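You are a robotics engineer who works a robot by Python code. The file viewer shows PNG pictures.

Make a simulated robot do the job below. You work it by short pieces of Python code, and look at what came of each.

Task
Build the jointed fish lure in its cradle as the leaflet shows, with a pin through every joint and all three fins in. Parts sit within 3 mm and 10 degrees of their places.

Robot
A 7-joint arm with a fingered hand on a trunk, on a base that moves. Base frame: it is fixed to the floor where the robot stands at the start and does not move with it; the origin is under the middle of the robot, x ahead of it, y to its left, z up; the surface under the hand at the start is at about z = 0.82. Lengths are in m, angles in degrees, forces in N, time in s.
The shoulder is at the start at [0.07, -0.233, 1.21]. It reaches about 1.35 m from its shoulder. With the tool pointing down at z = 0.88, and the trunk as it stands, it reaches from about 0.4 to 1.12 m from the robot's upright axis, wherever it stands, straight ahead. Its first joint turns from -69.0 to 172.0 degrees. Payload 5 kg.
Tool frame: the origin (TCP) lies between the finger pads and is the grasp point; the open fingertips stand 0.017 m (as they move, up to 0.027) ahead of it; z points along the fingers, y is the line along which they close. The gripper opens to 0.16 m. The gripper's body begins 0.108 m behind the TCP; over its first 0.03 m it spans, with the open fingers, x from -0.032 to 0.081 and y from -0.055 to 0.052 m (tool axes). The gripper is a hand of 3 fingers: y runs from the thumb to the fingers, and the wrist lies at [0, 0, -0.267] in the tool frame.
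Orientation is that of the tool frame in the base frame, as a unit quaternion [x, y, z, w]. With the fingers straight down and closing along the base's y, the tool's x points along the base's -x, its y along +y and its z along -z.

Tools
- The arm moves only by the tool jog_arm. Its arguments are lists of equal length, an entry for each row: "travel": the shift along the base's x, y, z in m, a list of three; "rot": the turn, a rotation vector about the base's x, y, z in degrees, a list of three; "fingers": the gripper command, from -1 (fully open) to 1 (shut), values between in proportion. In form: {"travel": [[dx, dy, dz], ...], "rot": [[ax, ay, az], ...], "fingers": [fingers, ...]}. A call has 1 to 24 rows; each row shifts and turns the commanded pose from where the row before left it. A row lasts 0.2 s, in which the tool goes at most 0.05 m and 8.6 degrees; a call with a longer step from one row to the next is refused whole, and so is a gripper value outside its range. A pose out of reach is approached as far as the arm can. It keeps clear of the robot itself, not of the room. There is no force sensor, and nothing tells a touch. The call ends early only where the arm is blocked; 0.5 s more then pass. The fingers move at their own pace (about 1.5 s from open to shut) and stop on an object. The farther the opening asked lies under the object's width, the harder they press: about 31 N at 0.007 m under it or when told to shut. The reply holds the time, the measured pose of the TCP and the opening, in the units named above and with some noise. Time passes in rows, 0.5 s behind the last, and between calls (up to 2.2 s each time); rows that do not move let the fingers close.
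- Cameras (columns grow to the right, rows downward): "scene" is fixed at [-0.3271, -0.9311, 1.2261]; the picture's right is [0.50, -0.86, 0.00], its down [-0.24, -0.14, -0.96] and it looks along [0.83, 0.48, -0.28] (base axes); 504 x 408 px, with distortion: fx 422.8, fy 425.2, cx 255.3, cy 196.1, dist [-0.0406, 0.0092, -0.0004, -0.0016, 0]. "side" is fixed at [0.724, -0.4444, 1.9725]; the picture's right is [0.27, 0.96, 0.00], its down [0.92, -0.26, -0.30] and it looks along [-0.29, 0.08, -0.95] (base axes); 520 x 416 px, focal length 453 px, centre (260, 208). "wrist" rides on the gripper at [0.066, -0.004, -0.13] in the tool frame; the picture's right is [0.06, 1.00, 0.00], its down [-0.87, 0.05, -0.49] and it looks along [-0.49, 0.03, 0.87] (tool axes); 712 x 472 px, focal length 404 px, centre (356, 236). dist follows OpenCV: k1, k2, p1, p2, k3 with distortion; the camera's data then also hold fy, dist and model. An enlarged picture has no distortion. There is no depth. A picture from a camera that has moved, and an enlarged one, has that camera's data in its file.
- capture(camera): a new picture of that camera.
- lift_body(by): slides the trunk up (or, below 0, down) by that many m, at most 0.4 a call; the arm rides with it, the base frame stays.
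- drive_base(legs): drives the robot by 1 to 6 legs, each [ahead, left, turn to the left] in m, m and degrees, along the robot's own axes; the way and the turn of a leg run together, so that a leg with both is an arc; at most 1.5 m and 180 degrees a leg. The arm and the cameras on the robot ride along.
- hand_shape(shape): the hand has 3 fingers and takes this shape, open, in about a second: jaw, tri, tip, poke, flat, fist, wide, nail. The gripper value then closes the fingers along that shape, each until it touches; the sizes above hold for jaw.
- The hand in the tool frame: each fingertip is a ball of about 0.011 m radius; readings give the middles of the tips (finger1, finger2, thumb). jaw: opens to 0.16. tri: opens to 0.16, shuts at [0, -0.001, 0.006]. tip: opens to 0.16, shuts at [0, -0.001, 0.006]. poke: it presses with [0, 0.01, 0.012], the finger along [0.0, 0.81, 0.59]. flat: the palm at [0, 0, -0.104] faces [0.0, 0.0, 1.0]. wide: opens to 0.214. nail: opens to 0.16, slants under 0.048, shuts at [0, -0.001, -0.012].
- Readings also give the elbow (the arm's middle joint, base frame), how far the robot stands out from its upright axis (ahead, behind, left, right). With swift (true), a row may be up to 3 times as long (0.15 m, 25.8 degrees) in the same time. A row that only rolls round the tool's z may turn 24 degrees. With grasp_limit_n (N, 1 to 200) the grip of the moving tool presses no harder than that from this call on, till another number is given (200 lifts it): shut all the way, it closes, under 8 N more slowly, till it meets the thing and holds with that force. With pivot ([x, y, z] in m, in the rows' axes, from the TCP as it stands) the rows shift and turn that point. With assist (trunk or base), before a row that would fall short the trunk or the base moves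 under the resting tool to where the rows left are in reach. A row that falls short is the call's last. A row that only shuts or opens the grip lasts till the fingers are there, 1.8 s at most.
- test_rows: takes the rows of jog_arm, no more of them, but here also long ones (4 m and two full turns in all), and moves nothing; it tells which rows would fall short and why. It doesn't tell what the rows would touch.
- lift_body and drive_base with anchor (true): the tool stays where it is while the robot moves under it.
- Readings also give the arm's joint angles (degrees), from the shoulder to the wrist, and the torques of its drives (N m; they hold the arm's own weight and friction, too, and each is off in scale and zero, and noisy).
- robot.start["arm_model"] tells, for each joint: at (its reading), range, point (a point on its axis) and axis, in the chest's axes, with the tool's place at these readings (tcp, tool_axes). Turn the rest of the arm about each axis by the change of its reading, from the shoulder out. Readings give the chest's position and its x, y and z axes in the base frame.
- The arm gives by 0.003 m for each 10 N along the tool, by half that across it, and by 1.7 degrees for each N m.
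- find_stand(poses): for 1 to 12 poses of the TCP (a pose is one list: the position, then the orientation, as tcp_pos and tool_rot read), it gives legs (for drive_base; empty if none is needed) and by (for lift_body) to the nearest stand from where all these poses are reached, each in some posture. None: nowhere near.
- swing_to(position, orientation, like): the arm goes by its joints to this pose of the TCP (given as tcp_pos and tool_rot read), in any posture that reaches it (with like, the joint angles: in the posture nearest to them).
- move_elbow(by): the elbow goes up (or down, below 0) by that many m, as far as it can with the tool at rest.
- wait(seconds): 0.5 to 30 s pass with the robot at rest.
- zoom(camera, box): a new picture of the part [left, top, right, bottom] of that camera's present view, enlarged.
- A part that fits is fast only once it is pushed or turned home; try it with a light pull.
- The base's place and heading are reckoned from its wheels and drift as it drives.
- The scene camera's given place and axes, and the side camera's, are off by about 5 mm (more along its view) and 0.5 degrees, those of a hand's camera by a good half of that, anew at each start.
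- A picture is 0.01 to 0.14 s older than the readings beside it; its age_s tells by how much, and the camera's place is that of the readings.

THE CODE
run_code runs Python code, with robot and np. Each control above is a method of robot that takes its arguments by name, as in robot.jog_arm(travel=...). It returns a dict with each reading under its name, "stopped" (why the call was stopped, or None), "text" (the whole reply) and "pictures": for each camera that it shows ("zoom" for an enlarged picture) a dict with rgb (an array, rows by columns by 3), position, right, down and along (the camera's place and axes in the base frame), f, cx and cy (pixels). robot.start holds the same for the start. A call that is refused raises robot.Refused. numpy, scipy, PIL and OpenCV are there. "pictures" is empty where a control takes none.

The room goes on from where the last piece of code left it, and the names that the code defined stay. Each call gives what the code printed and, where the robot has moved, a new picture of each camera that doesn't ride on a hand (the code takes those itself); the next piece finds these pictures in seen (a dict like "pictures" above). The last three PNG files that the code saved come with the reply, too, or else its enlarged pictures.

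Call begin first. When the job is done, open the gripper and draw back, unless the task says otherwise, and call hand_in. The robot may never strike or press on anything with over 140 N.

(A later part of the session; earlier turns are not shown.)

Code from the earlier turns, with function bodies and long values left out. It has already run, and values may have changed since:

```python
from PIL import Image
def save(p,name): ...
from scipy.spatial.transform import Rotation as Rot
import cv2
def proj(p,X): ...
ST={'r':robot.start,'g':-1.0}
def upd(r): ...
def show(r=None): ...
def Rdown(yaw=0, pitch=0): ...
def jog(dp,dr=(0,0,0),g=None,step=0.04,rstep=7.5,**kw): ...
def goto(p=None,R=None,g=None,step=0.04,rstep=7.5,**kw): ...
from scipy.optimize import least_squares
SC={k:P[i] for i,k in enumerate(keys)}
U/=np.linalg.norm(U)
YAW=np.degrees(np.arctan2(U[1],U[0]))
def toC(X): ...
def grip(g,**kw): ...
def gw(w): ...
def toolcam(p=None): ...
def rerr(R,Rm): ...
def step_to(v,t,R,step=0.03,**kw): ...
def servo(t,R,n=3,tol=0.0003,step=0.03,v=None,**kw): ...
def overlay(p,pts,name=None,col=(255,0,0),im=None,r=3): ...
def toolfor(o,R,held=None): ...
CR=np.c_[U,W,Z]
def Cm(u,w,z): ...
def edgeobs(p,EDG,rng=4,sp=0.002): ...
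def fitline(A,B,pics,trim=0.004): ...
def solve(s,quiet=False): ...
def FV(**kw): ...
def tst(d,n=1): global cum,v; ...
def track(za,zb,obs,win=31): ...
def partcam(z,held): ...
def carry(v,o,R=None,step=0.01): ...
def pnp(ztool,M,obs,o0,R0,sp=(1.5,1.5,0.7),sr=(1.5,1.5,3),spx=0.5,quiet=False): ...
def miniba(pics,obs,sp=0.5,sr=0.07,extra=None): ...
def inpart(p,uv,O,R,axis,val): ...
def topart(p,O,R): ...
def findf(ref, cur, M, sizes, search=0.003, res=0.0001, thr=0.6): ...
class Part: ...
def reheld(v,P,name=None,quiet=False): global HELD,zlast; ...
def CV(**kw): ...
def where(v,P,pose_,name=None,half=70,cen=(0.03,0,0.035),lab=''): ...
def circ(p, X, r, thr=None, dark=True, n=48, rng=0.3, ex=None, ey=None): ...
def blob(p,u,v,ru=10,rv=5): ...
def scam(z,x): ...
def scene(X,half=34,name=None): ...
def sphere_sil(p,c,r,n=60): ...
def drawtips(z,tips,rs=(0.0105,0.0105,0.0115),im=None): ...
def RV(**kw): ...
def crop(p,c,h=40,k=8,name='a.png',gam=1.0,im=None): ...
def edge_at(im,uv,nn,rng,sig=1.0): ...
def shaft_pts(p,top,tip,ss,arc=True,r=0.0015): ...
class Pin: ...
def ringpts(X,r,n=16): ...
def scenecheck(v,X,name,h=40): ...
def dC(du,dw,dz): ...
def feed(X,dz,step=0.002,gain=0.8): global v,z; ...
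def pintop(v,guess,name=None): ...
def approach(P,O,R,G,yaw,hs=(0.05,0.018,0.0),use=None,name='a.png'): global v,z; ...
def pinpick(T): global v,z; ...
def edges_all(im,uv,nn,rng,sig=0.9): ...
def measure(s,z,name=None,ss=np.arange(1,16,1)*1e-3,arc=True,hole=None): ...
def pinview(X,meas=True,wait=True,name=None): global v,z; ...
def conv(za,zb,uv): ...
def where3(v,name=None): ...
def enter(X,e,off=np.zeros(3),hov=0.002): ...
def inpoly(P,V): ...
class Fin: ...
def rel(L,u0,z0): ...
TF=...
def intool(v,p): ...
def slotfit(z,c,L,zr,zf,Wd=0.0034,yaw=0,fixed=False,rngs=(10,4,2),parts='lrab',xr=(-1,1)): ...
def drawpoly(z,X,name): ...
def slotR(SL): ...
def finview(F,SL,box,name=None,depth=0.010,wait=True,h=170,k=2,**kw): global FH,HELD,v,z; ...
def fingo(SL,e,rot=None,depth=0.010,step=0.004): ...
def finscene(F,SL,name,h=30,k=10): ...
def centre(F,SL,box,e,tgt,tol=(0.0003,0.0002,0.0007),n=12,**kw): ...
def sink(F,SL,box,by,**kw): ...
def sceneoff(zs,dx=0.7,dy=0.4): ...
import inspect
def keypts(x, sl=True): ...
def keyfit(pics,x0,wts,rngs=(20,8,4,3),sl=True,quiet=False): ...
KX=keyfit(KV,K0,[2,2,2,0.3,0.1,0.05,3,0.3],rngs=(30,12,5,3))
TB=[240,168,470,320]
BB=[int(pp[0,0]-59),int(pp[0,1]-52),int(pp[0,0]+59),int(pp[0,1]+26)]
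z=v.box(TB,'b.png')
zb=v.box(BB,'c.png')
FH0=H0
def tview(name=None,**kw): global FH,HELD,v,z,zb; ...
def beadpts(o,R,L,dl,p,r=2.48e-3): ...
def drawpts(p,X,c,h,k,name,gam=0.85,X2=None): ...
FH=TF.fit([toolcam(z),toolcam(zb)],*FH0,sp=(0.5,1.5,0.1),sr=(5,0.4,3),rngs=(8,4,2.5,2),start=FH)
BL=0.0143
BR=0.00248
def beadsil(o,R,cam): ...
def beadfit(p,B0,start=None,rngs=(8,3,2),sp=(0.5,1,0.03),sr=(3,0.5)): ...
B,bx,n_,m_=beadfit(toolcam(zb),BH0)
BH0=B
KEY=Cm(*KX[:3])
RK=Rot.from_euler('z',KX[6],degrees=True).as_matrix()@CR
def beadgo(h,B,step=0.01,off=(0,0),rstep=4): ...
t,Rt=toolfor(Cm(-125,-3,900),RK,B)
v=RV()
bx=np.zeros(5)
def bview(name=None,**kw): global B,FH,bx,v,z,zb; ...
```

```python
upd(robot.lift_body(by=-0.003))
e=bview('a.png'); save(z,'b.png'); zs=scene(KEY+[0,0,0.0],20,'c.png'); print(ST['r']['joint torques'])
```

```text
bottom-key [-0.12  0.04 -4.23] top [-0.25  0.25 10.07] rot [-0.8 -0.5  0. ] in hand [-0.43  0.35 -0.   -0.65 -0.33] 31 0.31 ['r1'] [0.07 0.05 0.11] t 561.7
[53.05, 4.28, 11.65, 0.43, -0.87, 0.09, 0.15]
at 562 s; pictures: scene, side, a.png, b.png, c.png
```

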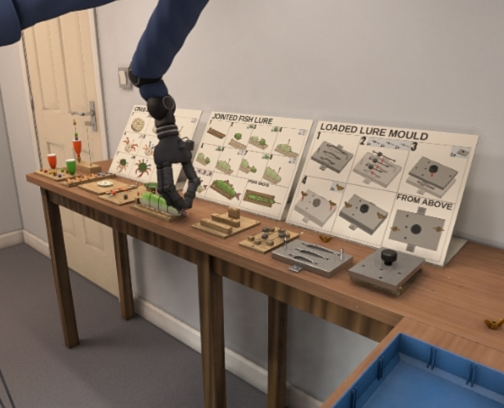

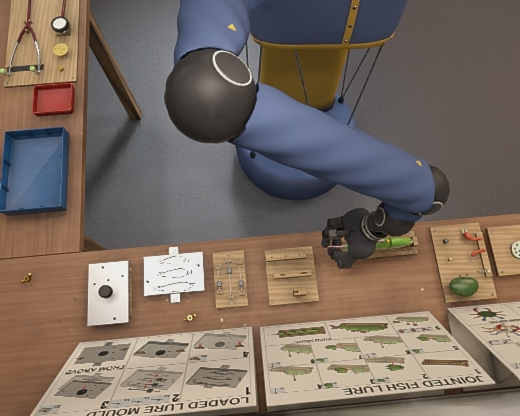

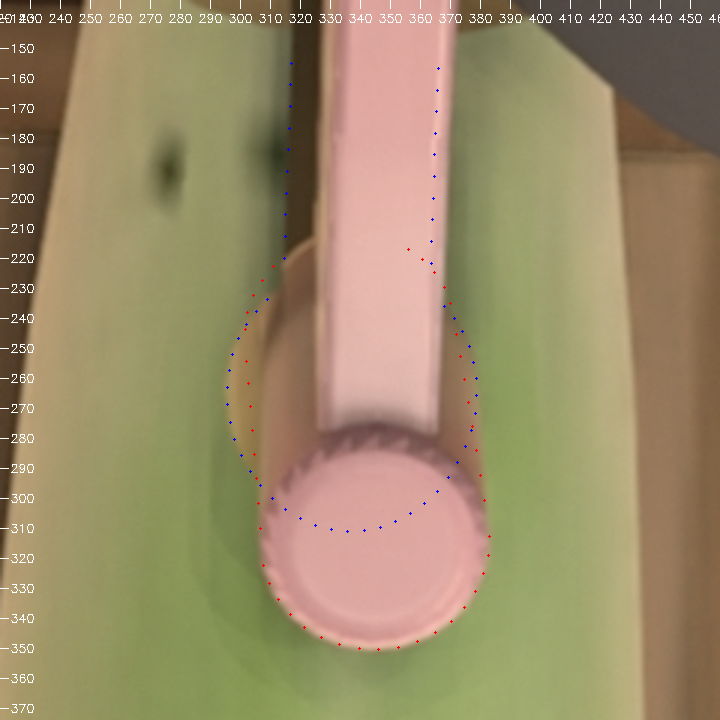

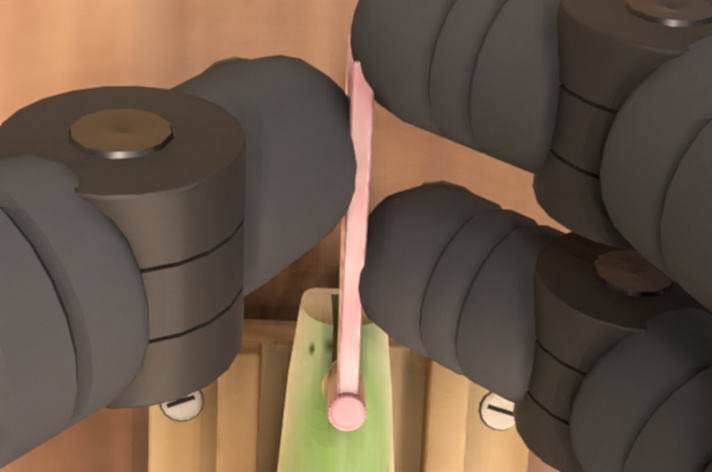

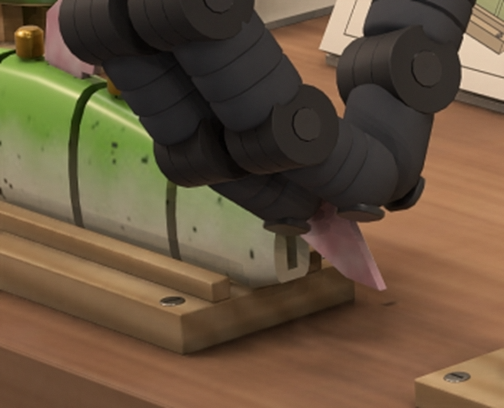

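```python
upd(robot.lift_body(by=-0.003))
e=bview('a.png'); save(z,'b.png'); zs=scene(KEY+[0,0,0.0],20,'c.png'); print(ST['r']['joint torques'],TF.x.round(2),ST['r']['fingertips'])
```

```text
bottom-key [-0.52 -0.25 -7.16] top [-0.56  0.01  7.14] rot [-1.  -0.1  0.3] in hand [-0.43  0.37 -0.   -0.85  0.05] 25 0.24 ['r1'] [0.07 0.05 0.11] t 562.9
[53.81, 4.82, 11.85, 0.17, -0.84, 0.06, 0.08] [-0.22 -0.69 -0.03  4.83  0.19 -0.85] [[0.0157, 0.008, 0.0058], [-0.0159, 0.0102, 0.006], [0.0, -0.0111, 0.0046]]
at 563 s; pictures: scene, side, a.png, b.png, c.png
```

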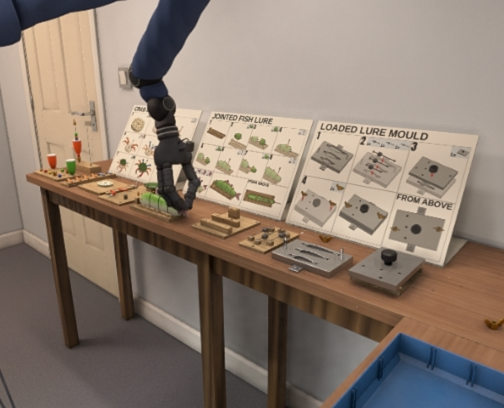

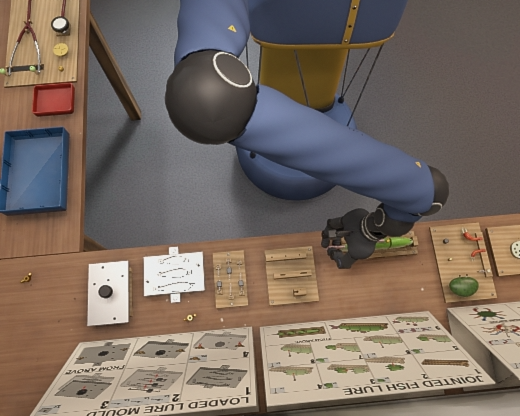

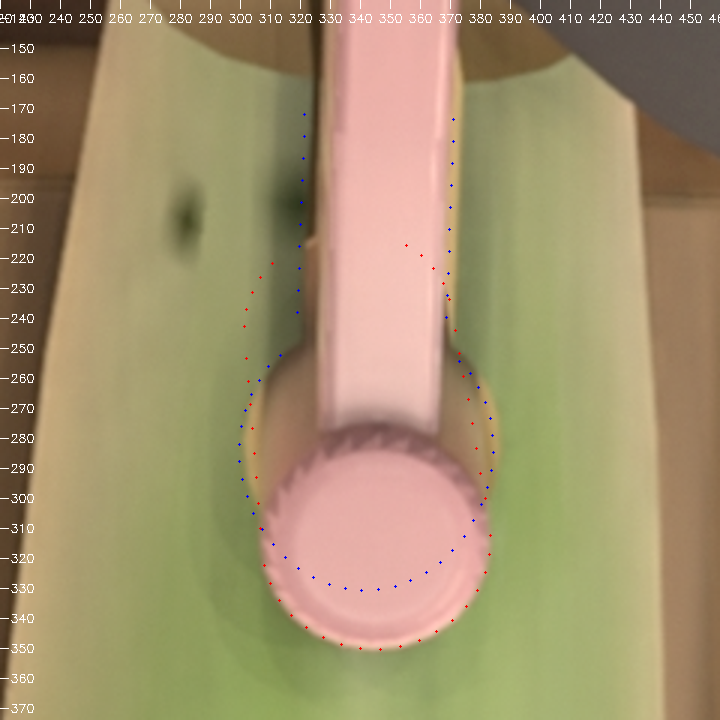

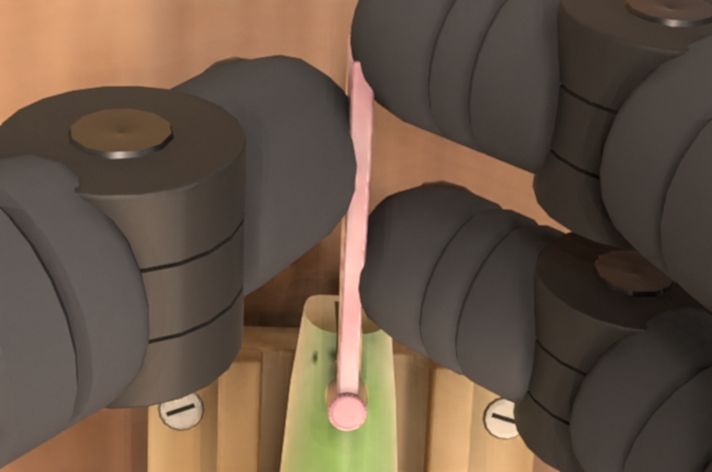

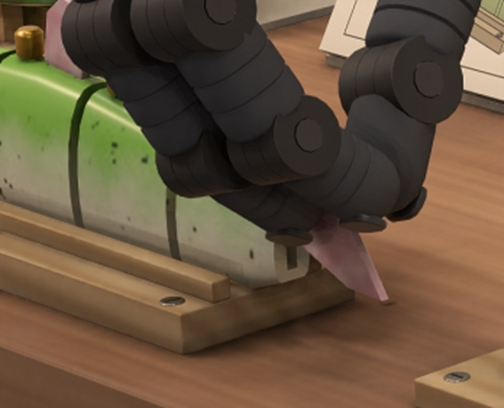

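```python
jog(dC(0.0004,0,-0.001),step=0.002)
e=bview()
upd(robot.lift_body(by=-0.003))
e=bview('a.png'); save(z,'b.png'); zs=scene(KEY+[0,0,-0.004],20,'c.png'); print(ST['r']['joint torques'],TF.x.round(2),ST['r']['fingertips'])
```

```text
bottom-key [-0.05 -0.02 -8.43] top [-0.02  0.04  5.87] rot [-0.2  0.1 -0.6] in hand [-0.46  0.03 -0.   -0.01  0.26] 27 0.22 ['r1'] [0.08 0.06 0.12] t 564.1
bottom-key [ -0.65  -0.07 -11.53] top [-0.7   0.08  2.76] rot [-0.6 -0.2 -0.9] in hand [-0.48  0.01 -0.   -0.43 -0.08] 25 0.2 ['r1'] [0.06 0.05 0.11] t 565.2
[53.36, 4.85, 11.77, 0.13, -0.81, 0.06, 0.07] [-0.3  -1.09 -0.02  5.64  0.1  -2.06] [[0.0157, 0.008, 0.0058], [-0.0159, 0.0102, 0.006], [0.0, -0.0111, 0.0046]]
at 565 s; pictures: scene, side, a.png, b.png, c.png
```

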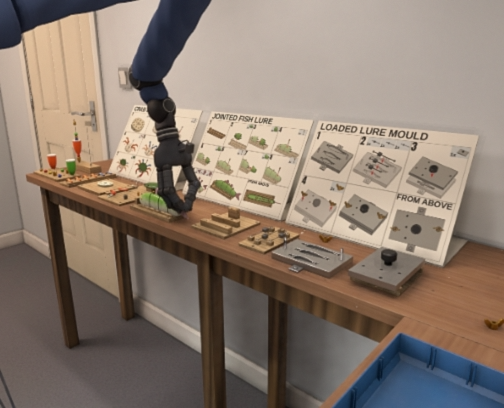

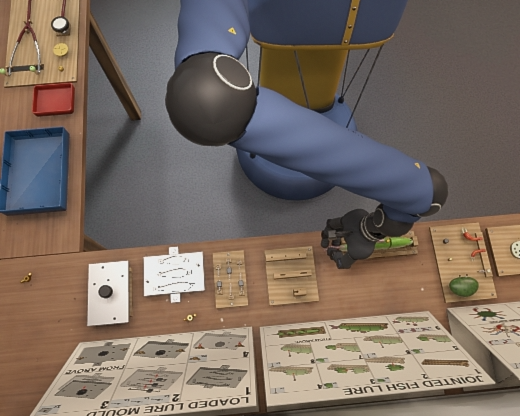

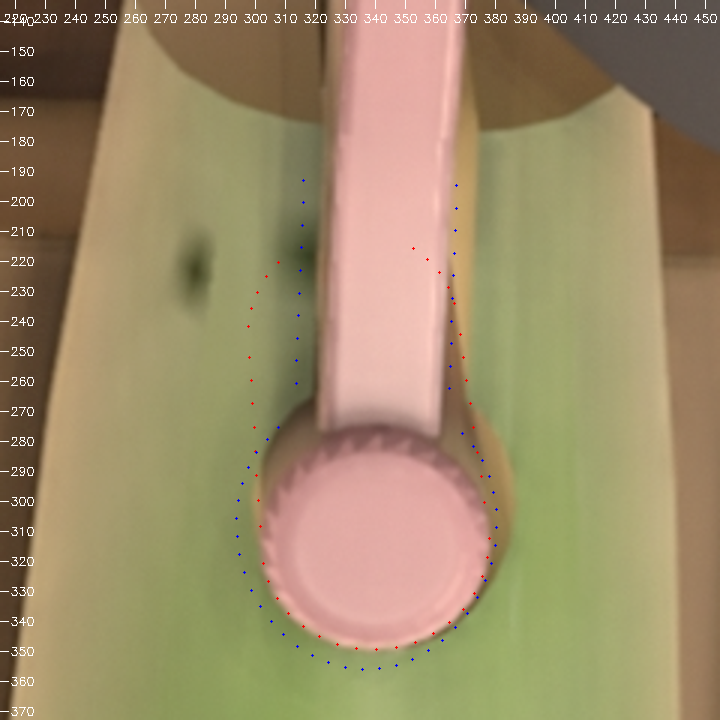

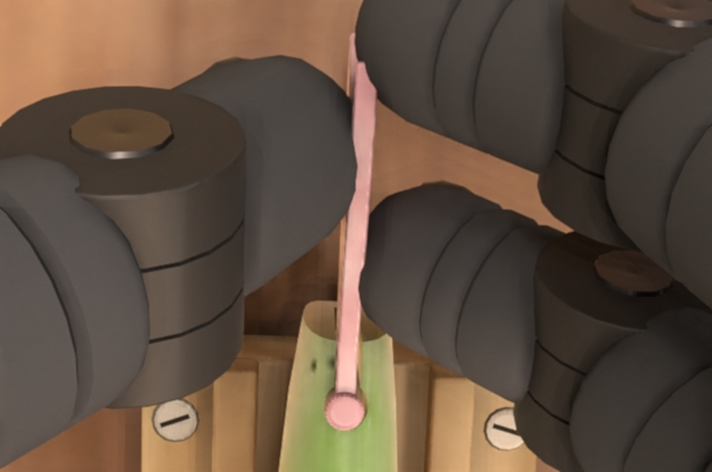

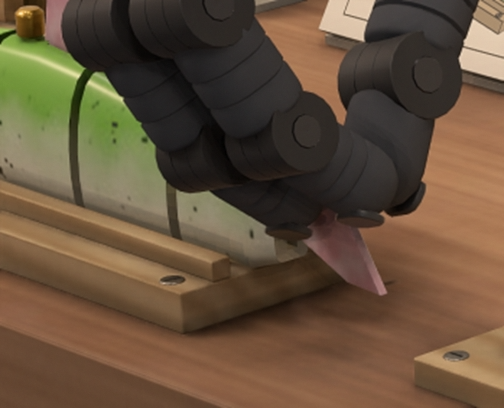

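```python
jog(dC(0.0003,-0.0002,-0.001),step=0.002)
e=bview()
upd(robot.lift_body(by=-0.0035))
e=bview('a.png'); save(z,'b.png'); zs=scene(KEY+[0,0,-0.006],20,'c.png'); print(ST['r']['joint torques'],TF.x.round(2),ST['r']['fingertips'])
```

```text
bottom-key [ -0.36  -0.2  -12.06] top [-0.26  0.26  2.23] rot [-1.8  0.4 -0.7] in hand [-0.47  0.02 -0.   -1.64  0.5 ] 26 0.25 ['r1'] [0.06 0.05 0.11] t 566.4
bottom-key [ -0.04  -0.2  -15.49] top [-0.06 -0.51 -1.19] rot [ 1.2 -0.1 -0.2] in hand [-0.34 -0.58 -0.    1.42  0.08] 18 0.66 ['r1'] [0.06 0.05 0.1 ] t 567.8
[53.55, 4.4, 11.91, 0.26, -0.83, 0.04, 0.13] [-0.09 -1.43 -0.01 -0.85  0.03 -1.31] [[0.0157, 0.008, 0.0058], [-0.0159, 0.0102, 0.006], [0.0, -0.0111, 0.0046]]
at 568 s; pictures: scene, side, a.png, b.png, c.png
```

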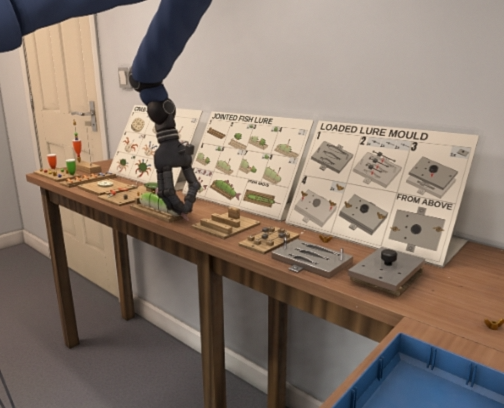

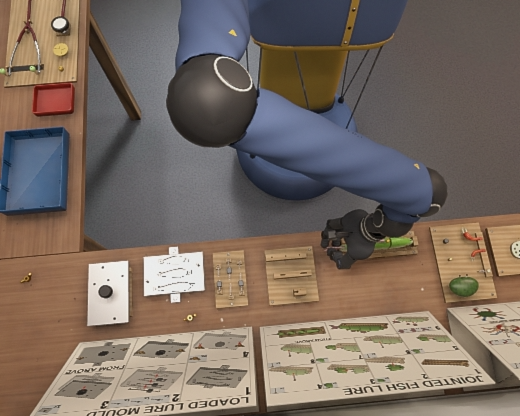

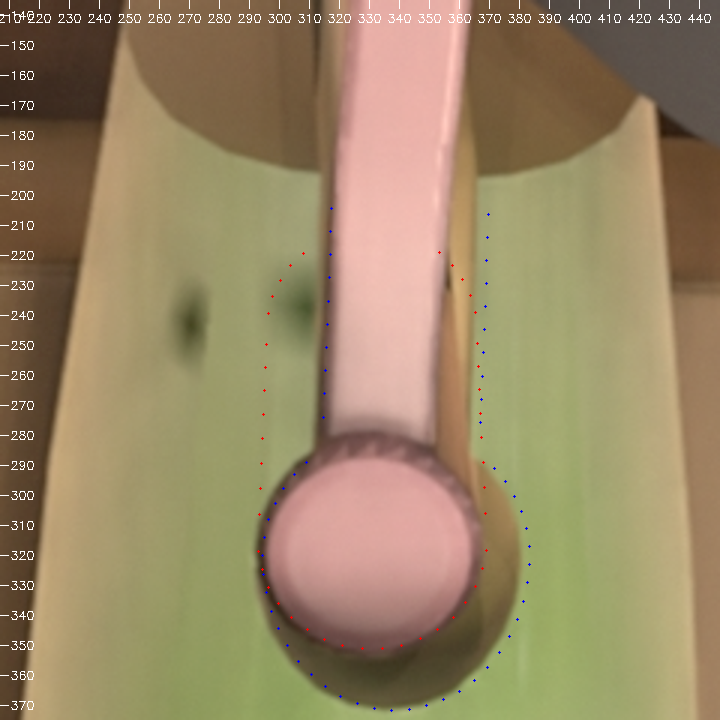

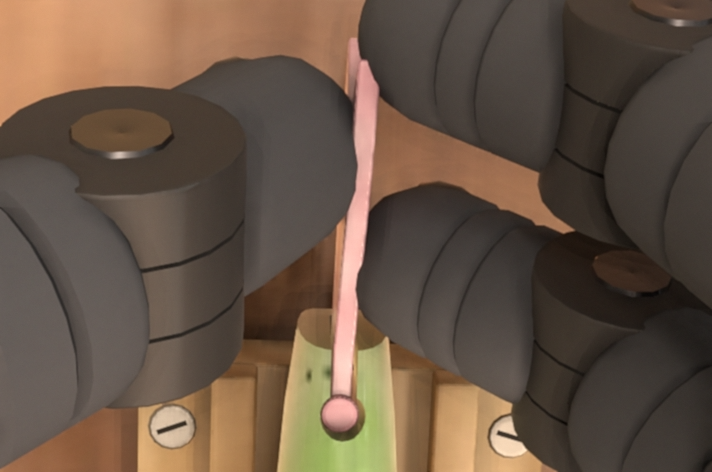

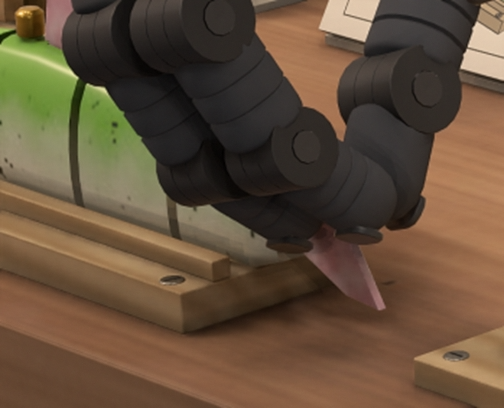

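```python
def topc(zb):
    im=zb['rgb'].astype('float32'); m=(im[...,2]>0.93*im[...,1])&(im[...,0]>1.15*im[...,1])&(im[...,0]>150)
    m[:283]=False; m[:,:270]=False; m[:,400:]=False; m[385:]=False
    ys,xs=np.nonzero(m); return xs.mean().round(1),ys.mean().round(1),len(xs),ys.max()
print(topc(zb))
for i in range(2):
    zp=zb
    upd(robot.lift_body(by=-0.0015))
    e=bview('ab'[i]+'.png'); print(ST['r']['joint torques'],TF.x.round(2),topc(zb),track(zp,zb,{'t':(333,300)},win=41))
zs=scene(KEY+[0,0,-0.008],20,'c.png')
```

```text
(np.float64(331.1), np.float64(313.4), 2781, np.int64(340))
bottom-key [  0.09  -1.14 -17.39] top [ 0.51 -0.77 -3.1 ] rot [-1.5  1.7 -0.3] in hand [-0.04 -0.7   0.   -1.27  1.81] 23 0.36 ['c3', 'r1'] [0.05 0.04 0.07] t 569.1
[53.46, 4.96, 11.85, 0.41, -0.85, 0.09, 0.16] [-0.1  -1.53 -0.02 -0.89  0.2  -1.44] (np.float64(329.9), np.float64(299.3), 652, np.int64(319)) {'t': (np.float64(331.13115172088146), np.float64(299.52468279004097))}
bottom-key [ -0.42  -1.31 -18.36] top [ 0.67 -1.01 -4.1 ] rot [-1.2  4.4 -0.2] in hand [ 0.28 -0.74  0.   -0.96  4.56] 20 0.74 ['c3', 'r1'] [0.05 0.04 0.08] t 570.1
[53.3, 5.02, 11.86, -0.07, -0.7, 0.09, 0.1] [ 0.29 -1.49 -0.04 -0.88  0.62 -1.3 ] (np.float64(327.9), np.float64(301.5), 178, np.int64(311)) {'t': (np.float64(332.34875163435936), np.float64(304.40722662210464))}
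at 570 s; pictures: scene, side, a.png, b.png, c.png
```

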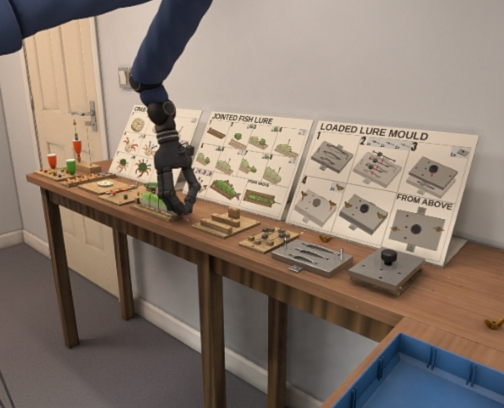

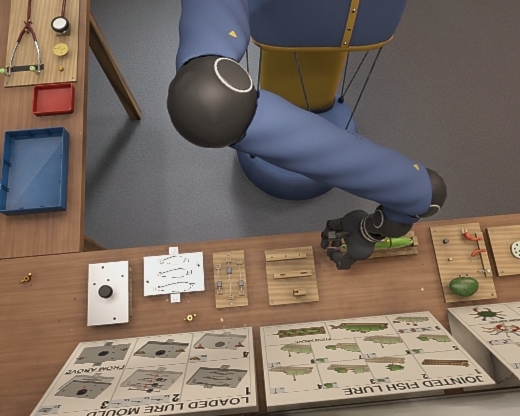

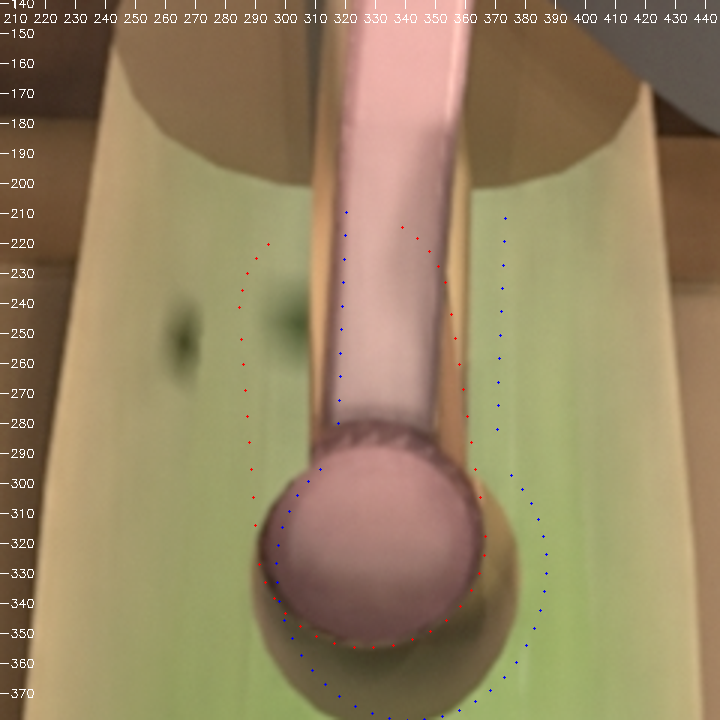

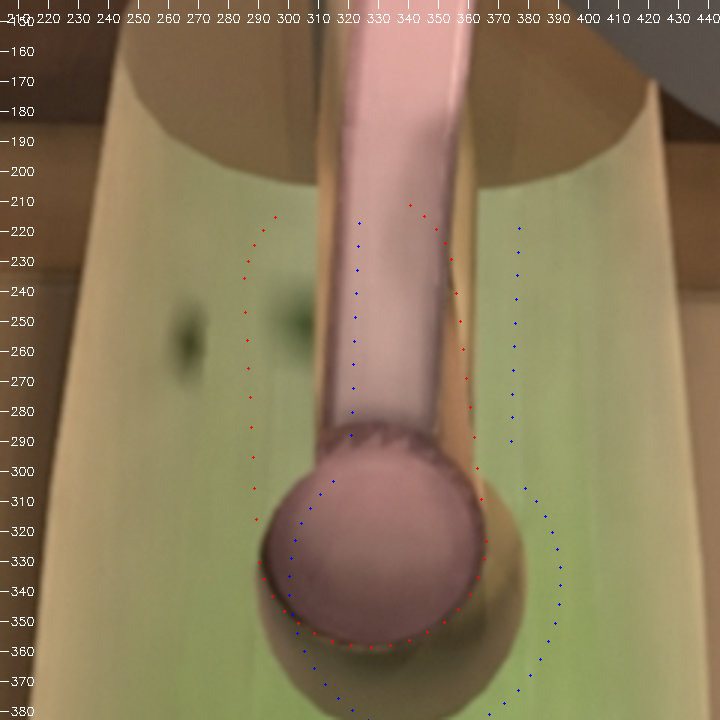

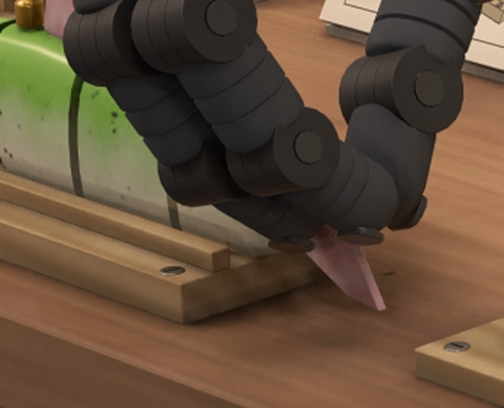

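```python
grip(gw(0.014))
upd(robot.wait(seconds=0.5))
v=RV(); z=v.box(TB,'a.png'); print((toC(v.t)*1e3).round(1))
for tp in ST['r']['fingertips']: print((toC(v.world(np.array(tp)))*1e3).round(1))
upd(robot.lift_body(by=0.045))
v=RV(); z=v.zoom(KEY+dC(-0.015,0,0),50,'b.png')
zs=scene(KEY+dC(0.01,0,0),30,'c.png'); show()
```

```text
[-129.    -1.1  862.6]
[-144.6   17.   861.8]
[-116.4   15.8  852.4]
[-131.2  -20.   857.6]
t 574.2 tcp [0.5356, -0.2003, 0.9073] x [-0.1729 -0.9347  0.3107] z [-0.0787 -0.3013 -0.9503] w 0.014 tips [[0.0147, 0.0179, 0.006], [-0.015, 0.0169, 0.0061], [0.0004, -0.019, 0.005]] q [111.2, 3.0, -124.6, 103.0, -72.1, 15.2, -0.6]
at 574 s; pictures: scene, side, a.png, b.png, c.png
```

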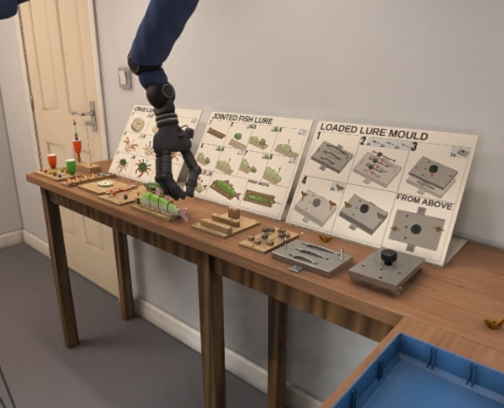

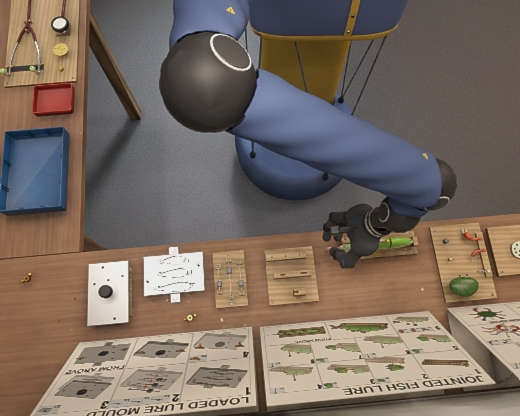

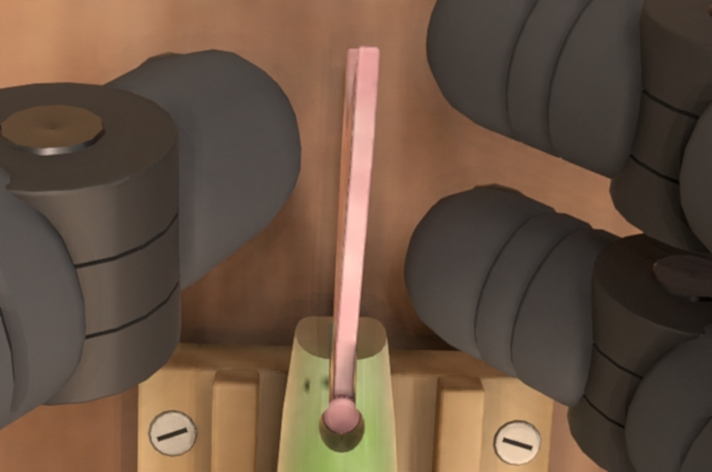

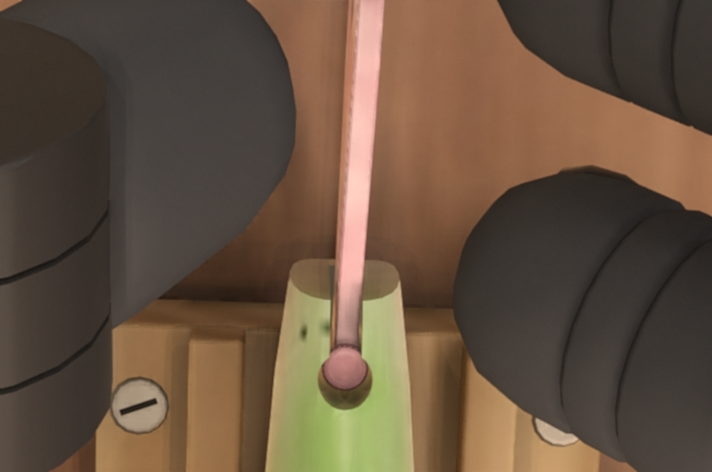

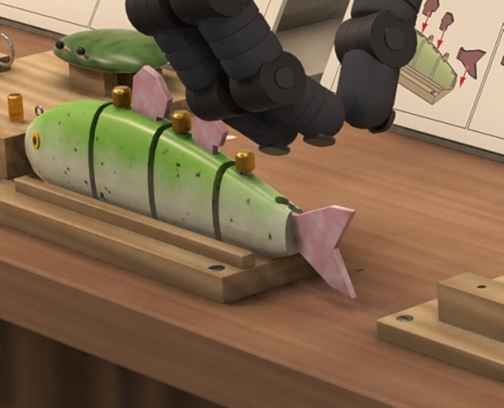

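```python
jog([0,0,0.03],step=0.02)
goto(Cm(-20,0,960),Rdown(YAW,0),g=gw(0.08))
v=RV(); print((toC(v.t)*1e3).round(1),[k for k,_ in v.obs],v.sd.round(2))
save(v.p,'a.png'); VA=v
ZA=v.zoom(Cm(-20,0,860),150,'b.png')
zs=sceneoff(scene(Cm(-40,0,858),33,'c.png')); ZSF=zs
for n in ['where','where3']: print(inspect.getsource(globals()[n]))
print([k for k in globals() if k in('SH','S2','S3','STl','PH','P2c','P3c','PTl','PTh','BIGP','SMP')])
```

```text
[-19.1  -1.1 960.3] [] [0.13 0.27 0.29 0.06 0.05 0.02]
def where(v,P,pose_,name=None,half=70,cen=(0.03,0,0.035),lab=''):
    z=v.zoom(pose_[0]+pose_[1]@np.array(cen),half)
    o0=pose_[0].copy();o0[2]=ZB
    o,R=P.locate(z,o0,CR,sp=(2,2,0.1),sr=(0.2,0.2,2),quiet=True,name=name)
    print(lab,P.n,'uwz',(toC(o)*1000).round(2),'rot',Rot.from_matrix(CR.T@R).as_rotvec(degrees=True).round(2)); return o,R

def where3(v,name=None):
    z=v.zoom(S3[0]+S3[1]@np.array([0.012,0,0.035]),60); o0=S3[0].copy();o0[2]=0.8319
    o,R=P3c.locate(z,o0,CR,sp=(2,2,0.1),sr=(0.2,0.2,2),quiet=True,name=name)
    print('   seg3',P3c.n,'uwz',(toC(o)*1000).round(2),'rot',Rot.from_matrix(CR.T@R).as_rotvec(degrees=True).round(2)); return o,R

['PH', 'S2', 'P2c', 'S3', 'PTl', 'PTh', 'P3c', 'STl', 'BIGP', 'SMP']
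at 577 s; pictures: scene, side, a.png, b.png, c.png
```

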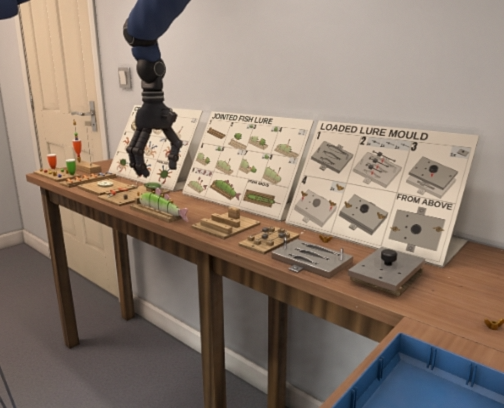

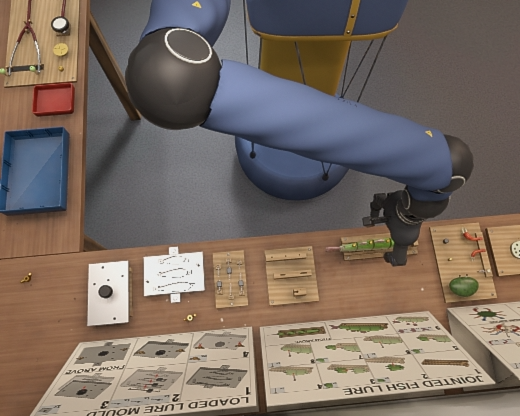

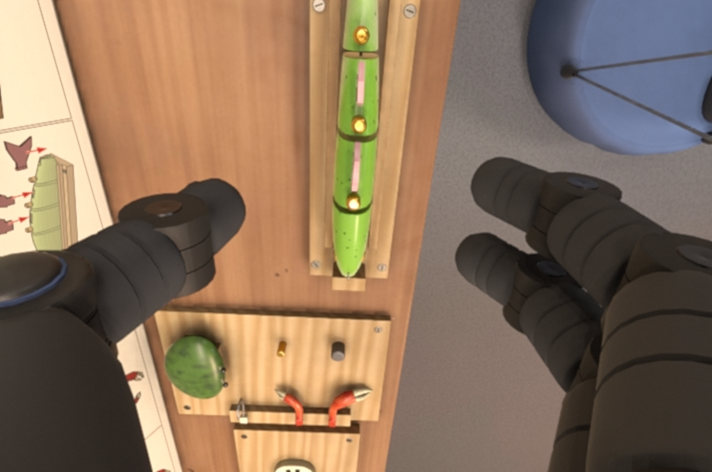

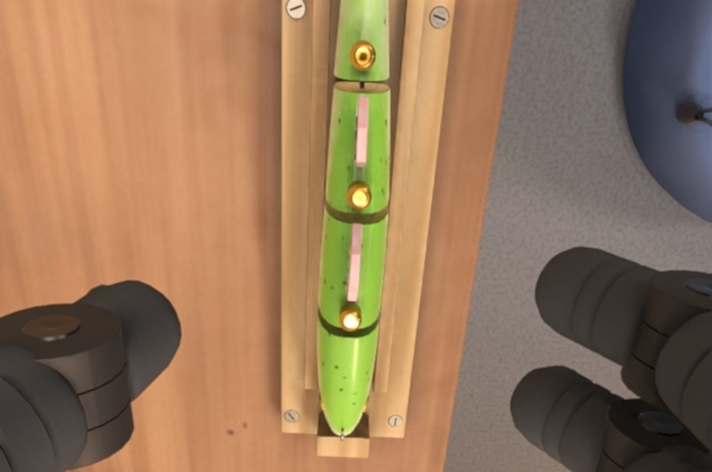

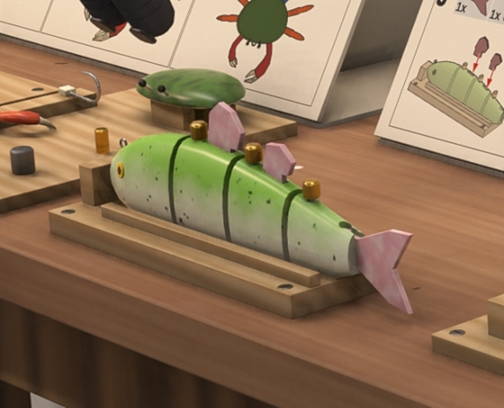

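```python
goto(Cm(-215,-110,985),Rdown(YAW,0),g=gw(0.13))
v=RV(); print((toC(v.t)*1e3).round(1),[k for k,_ in v.obs],v.sd.round(2))
save(v.p,'a.png'); VL=v
```

```text
[-216.9 -110.2  983.3] ['c1', 'c3', 'r1'] [0.15 0.09 0.17 0.03 0.05 0.01]
at 579 s; pictures: scene, side, a.png
```

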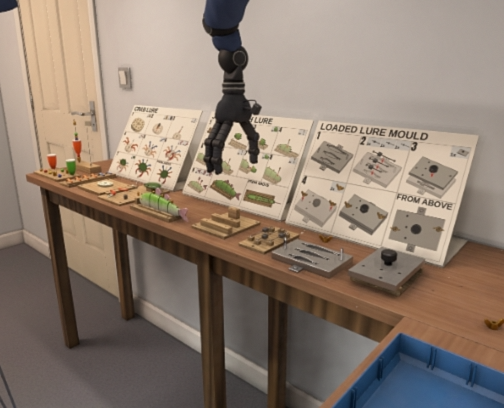

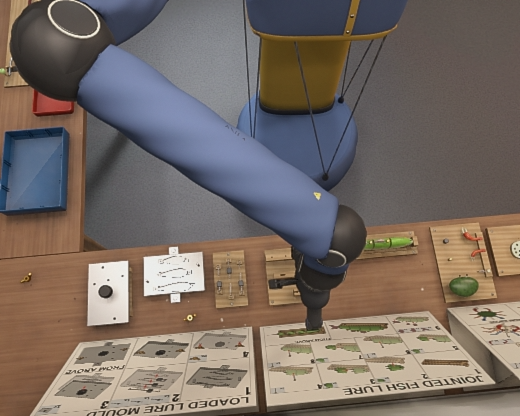

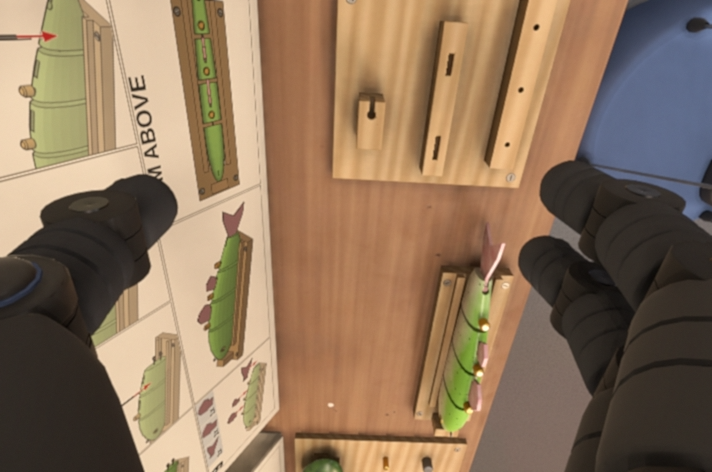

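```python
RLf=Rot.from_rotvec(U*np.radians(-32))*Rdown(YAW,0)
goto(Cm(-265,-80,965),RLf)
v=RV(); print((toC(v.t)*1e3).round(1),[k for k,_ in v.obs],v.sd.round(2)); show()
save(v.p,'a.png'); VL=v
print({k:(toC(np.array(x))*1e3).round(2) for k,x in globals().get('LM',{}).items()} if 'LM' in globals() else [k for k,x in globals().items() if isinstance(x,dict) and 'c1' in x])
```

```text
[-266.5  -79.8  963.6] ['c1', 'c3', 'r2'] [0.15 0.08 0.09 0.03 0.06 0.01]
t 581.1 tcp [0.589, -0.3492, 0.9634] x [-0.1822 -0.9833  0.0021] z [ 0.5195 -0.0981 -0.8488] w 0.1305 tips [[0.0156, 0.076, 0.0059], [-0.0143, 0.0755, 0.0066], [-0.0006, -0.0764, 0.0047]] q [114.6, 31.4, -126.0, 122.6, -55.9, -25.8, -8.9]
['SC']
at 581 s; pictures: scene, side, a.png
```

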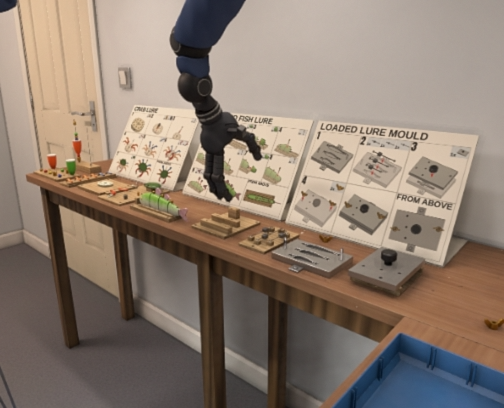

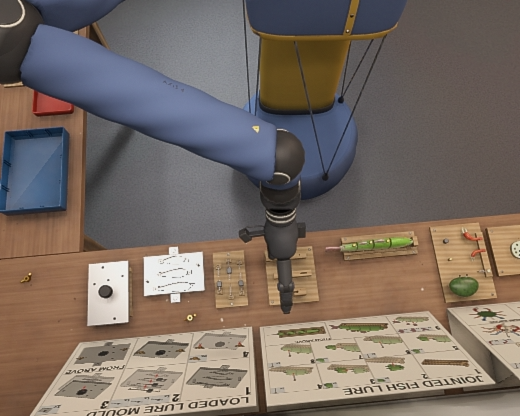

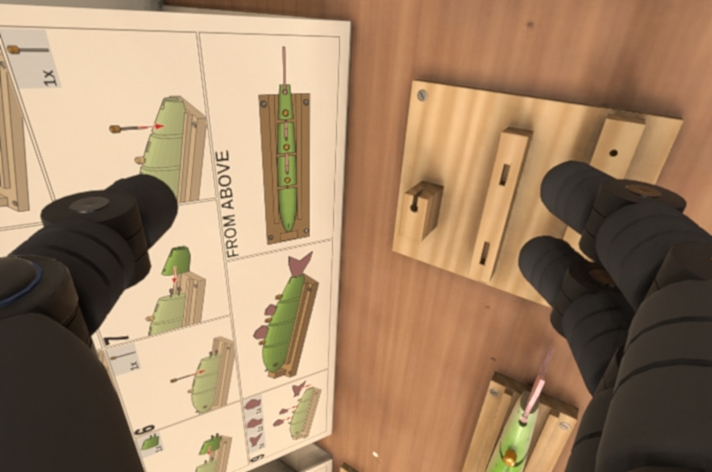

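```python
print({k:(toC(np.array(x))*1e3).round(2) for k,x in SC.items()})
ZL=v.box([120,35,452,255]); save(ZL,'a.png')
ZL1=v.box([205,75,370,185]); save(ZL1,'b.png')
ZL2=v.box([205,150,370,260]); save(ZL2,'c.png')
ZL3=v.box([190,245,400,385])
```

```text
{'c1': array([-85.08,  25.05, 831.88]), 'c2': array([ 85.08,  25.04, 831.89]), 'c3': array([-85.07, -25.05, 831.91]), 'c4': array([ 85.07, -25.04, 831.89]), 'r1': array([-180.16,    7.04,  827.84]), 'k1': array([151.2 ,  28.04, 827.81]), 'r2': array([-288.29, -117.16,  827.6 ])}
at 581 s; pictures: a.png, b.png, c.png
```

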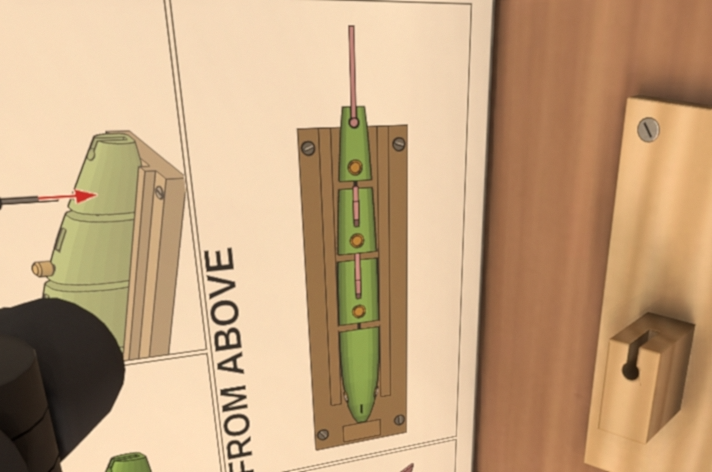

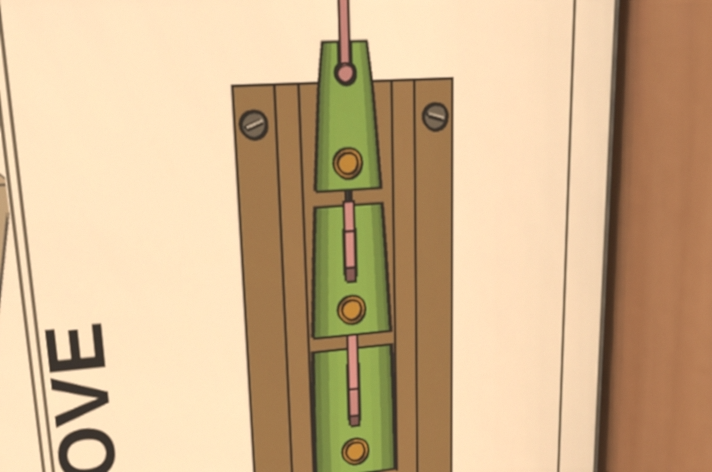

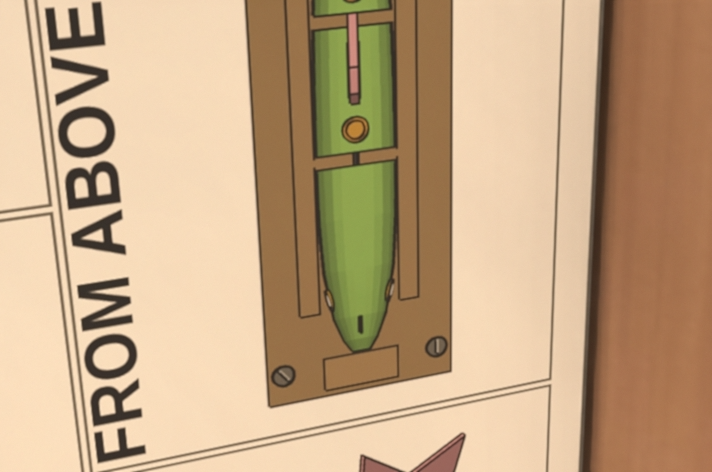

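```python
def tobase(p,q):
    d=np.array(p['along'])+(q[0]-p['cx'])/p['f']*np.array(p['right'])+(q[1]-p['cy'])/p['f']*np.array(p['down'])
    return proj(VL.p,np.array(p['position'])+0.3*d)
src=np.array([tobase(ZL1,(253.8,125)),tobase(ZL1,(435.5,117)),tobase(ZL2,(283.5,376.5)),tobase(ZL2,(436.5,346.5))],'float32')
dst=np.array([[-85.07,-25.05],[-85.07,25.05],[85.07,-25.05],[85.07,25.05]],'float32')
Hh=cv2.getPerspectiveTransform(src,dst)
def lf(p,q): 
    x=Hh@np.r_[tobase(p,np.array(q)+0.5),1]; return (x[:2]/x[2]).round(1)
for n,p,q in [('tail tip',ZL,(351,26)),('tail rear',ZL1,(344.5,41)),('key',ZL1,(345.5,73)),('pin3',ZL1,(347.5,162.5)),('tail front',ZL1,(348.5,189.5)),('small rear',ZL1,(349,201)),('seg3 rear',ZL1,(349,205)),('small front',ZL1,(351,281)),('pin2',ZL1,(351.5,309.5)),('seg3 front',ZL1,(352,334)),('big rear',ZL1,(352.5,335)),('seg2 rear',ZL1,(353,348.5)),('big front',ZL1,(354.5,426)),('pin1',ZL1,(355,451)),('pin1',ZL2,(355.5,129)),('seg2 front',ZL2,(356,152.5)),('head rear',ZL2,(356.5,164)),('nose',ZL2,(361,351)),('block',ZL2,(361,352.5))]:
    print(n,lf(p,q))
goto(Cm(-150,-20,975),Rdown(YAW,0),g=gw(0.08))
goto(Cm(-60,0,945),Rdown(YAW,0))
v=CV(); print((toC(v.t)*1e3).round(1),[k for k,_ in v.obs],v.sd.round(2)); VB=v
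save(v.p,'a.png')
ZB1=v.zoom(Cm(-60,0,870),80,'b.png'); ZB2=v.zoom(Cm(30,0,870),60,'c.png')
```

```text
tail tip [-142.7   -0. ]
tail rear [-105.     0.1]
key [-97.    0.1]
pin3 [-74.2   0. ]
tail front [-67.    0.1]
small rear [-64.    0.1]
seg3 rear [-62.9   0.1]
small front [-42.1   0.1]
pin2 [-34.    0.1]
seg3 front [-27.   0.]
big rear [-26.7   0.2]
seg2 rear [-22.8   0.2]
big front [0.3 0. ]
pin1 [ 8. -0.]
pin1 [8.  0.1]
seg2 front [15.3  0.1]
head rear [18.9  0.2]
nose [81.6  0.1]
block [82.2  0. ]
[-58.5   0.1 945. ] ['c1', 'c3', 'c2', 'c4', 'k1'] [0.09 0.07 0.15 0.04 0.04 0.01]
at 585 s; pictures: scene, side, a.png, b.png, c.png
```

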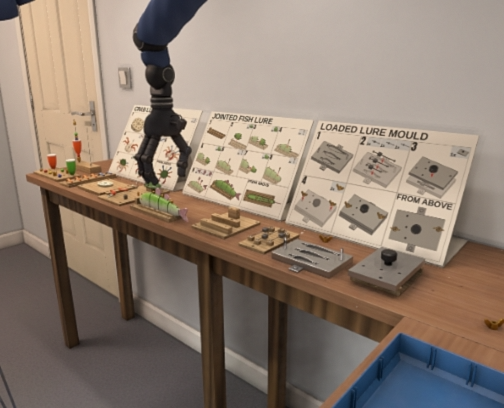

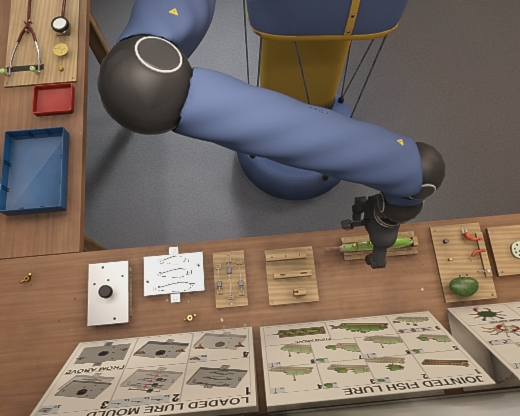

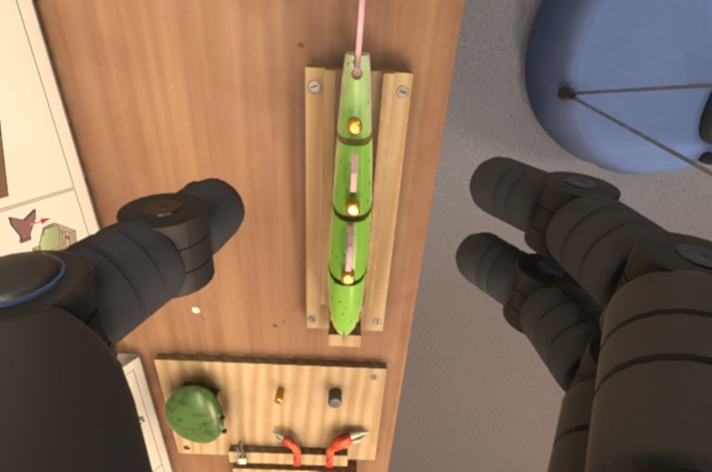

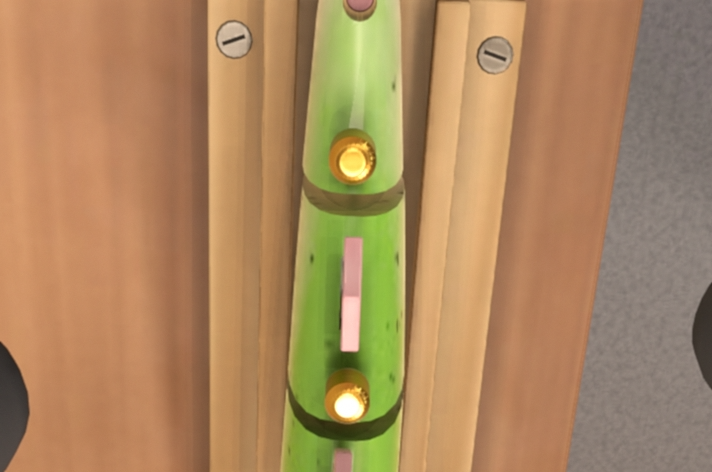

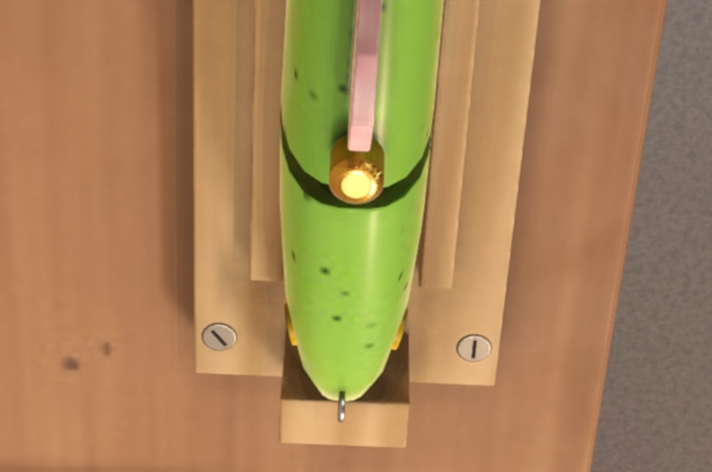

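```python
def rect(p,x0,x1,y0,y1,k):
    xs=np.arange(x0,x1,1/k)+0.5/k; ys=np.arange(y0,y1,1/k)+0.5/k
    X,Y=np.meshgrid(xs,ys); Q=np.stack([-X,Y,np.ones_like(X)],-1)@np.linalg.inv(Hh).T; q=Q[...,:2]/Q[...,2:]
    b=VL.p; d=np.array(b['along'])+(q[...,:1]-b['cx'])/b['f']*np.array(b['right'])+(q[...,1:]-b['cy'])/b['f']*np.array(b['down'])
    uv=proj(p,(np.array(b['position'])+0.3*d).reshape(-1,3)).reshape(X.shape+(2,))-0.5
    return cv2.remap(p['rgb'],uv[...,0].astype('float32'),uv[...,1].astype('float32'),cv2.INTER_CUBIC)
RI=rect(ZL3,-385,-100,-75,65,4); Image.fromarray(RI).save('a.png'); print(RI.shape)
save(ZL3,'b.png')
```

```text
(560, 1140, 3)
at 585 s; pictures: a.png, b.png
```

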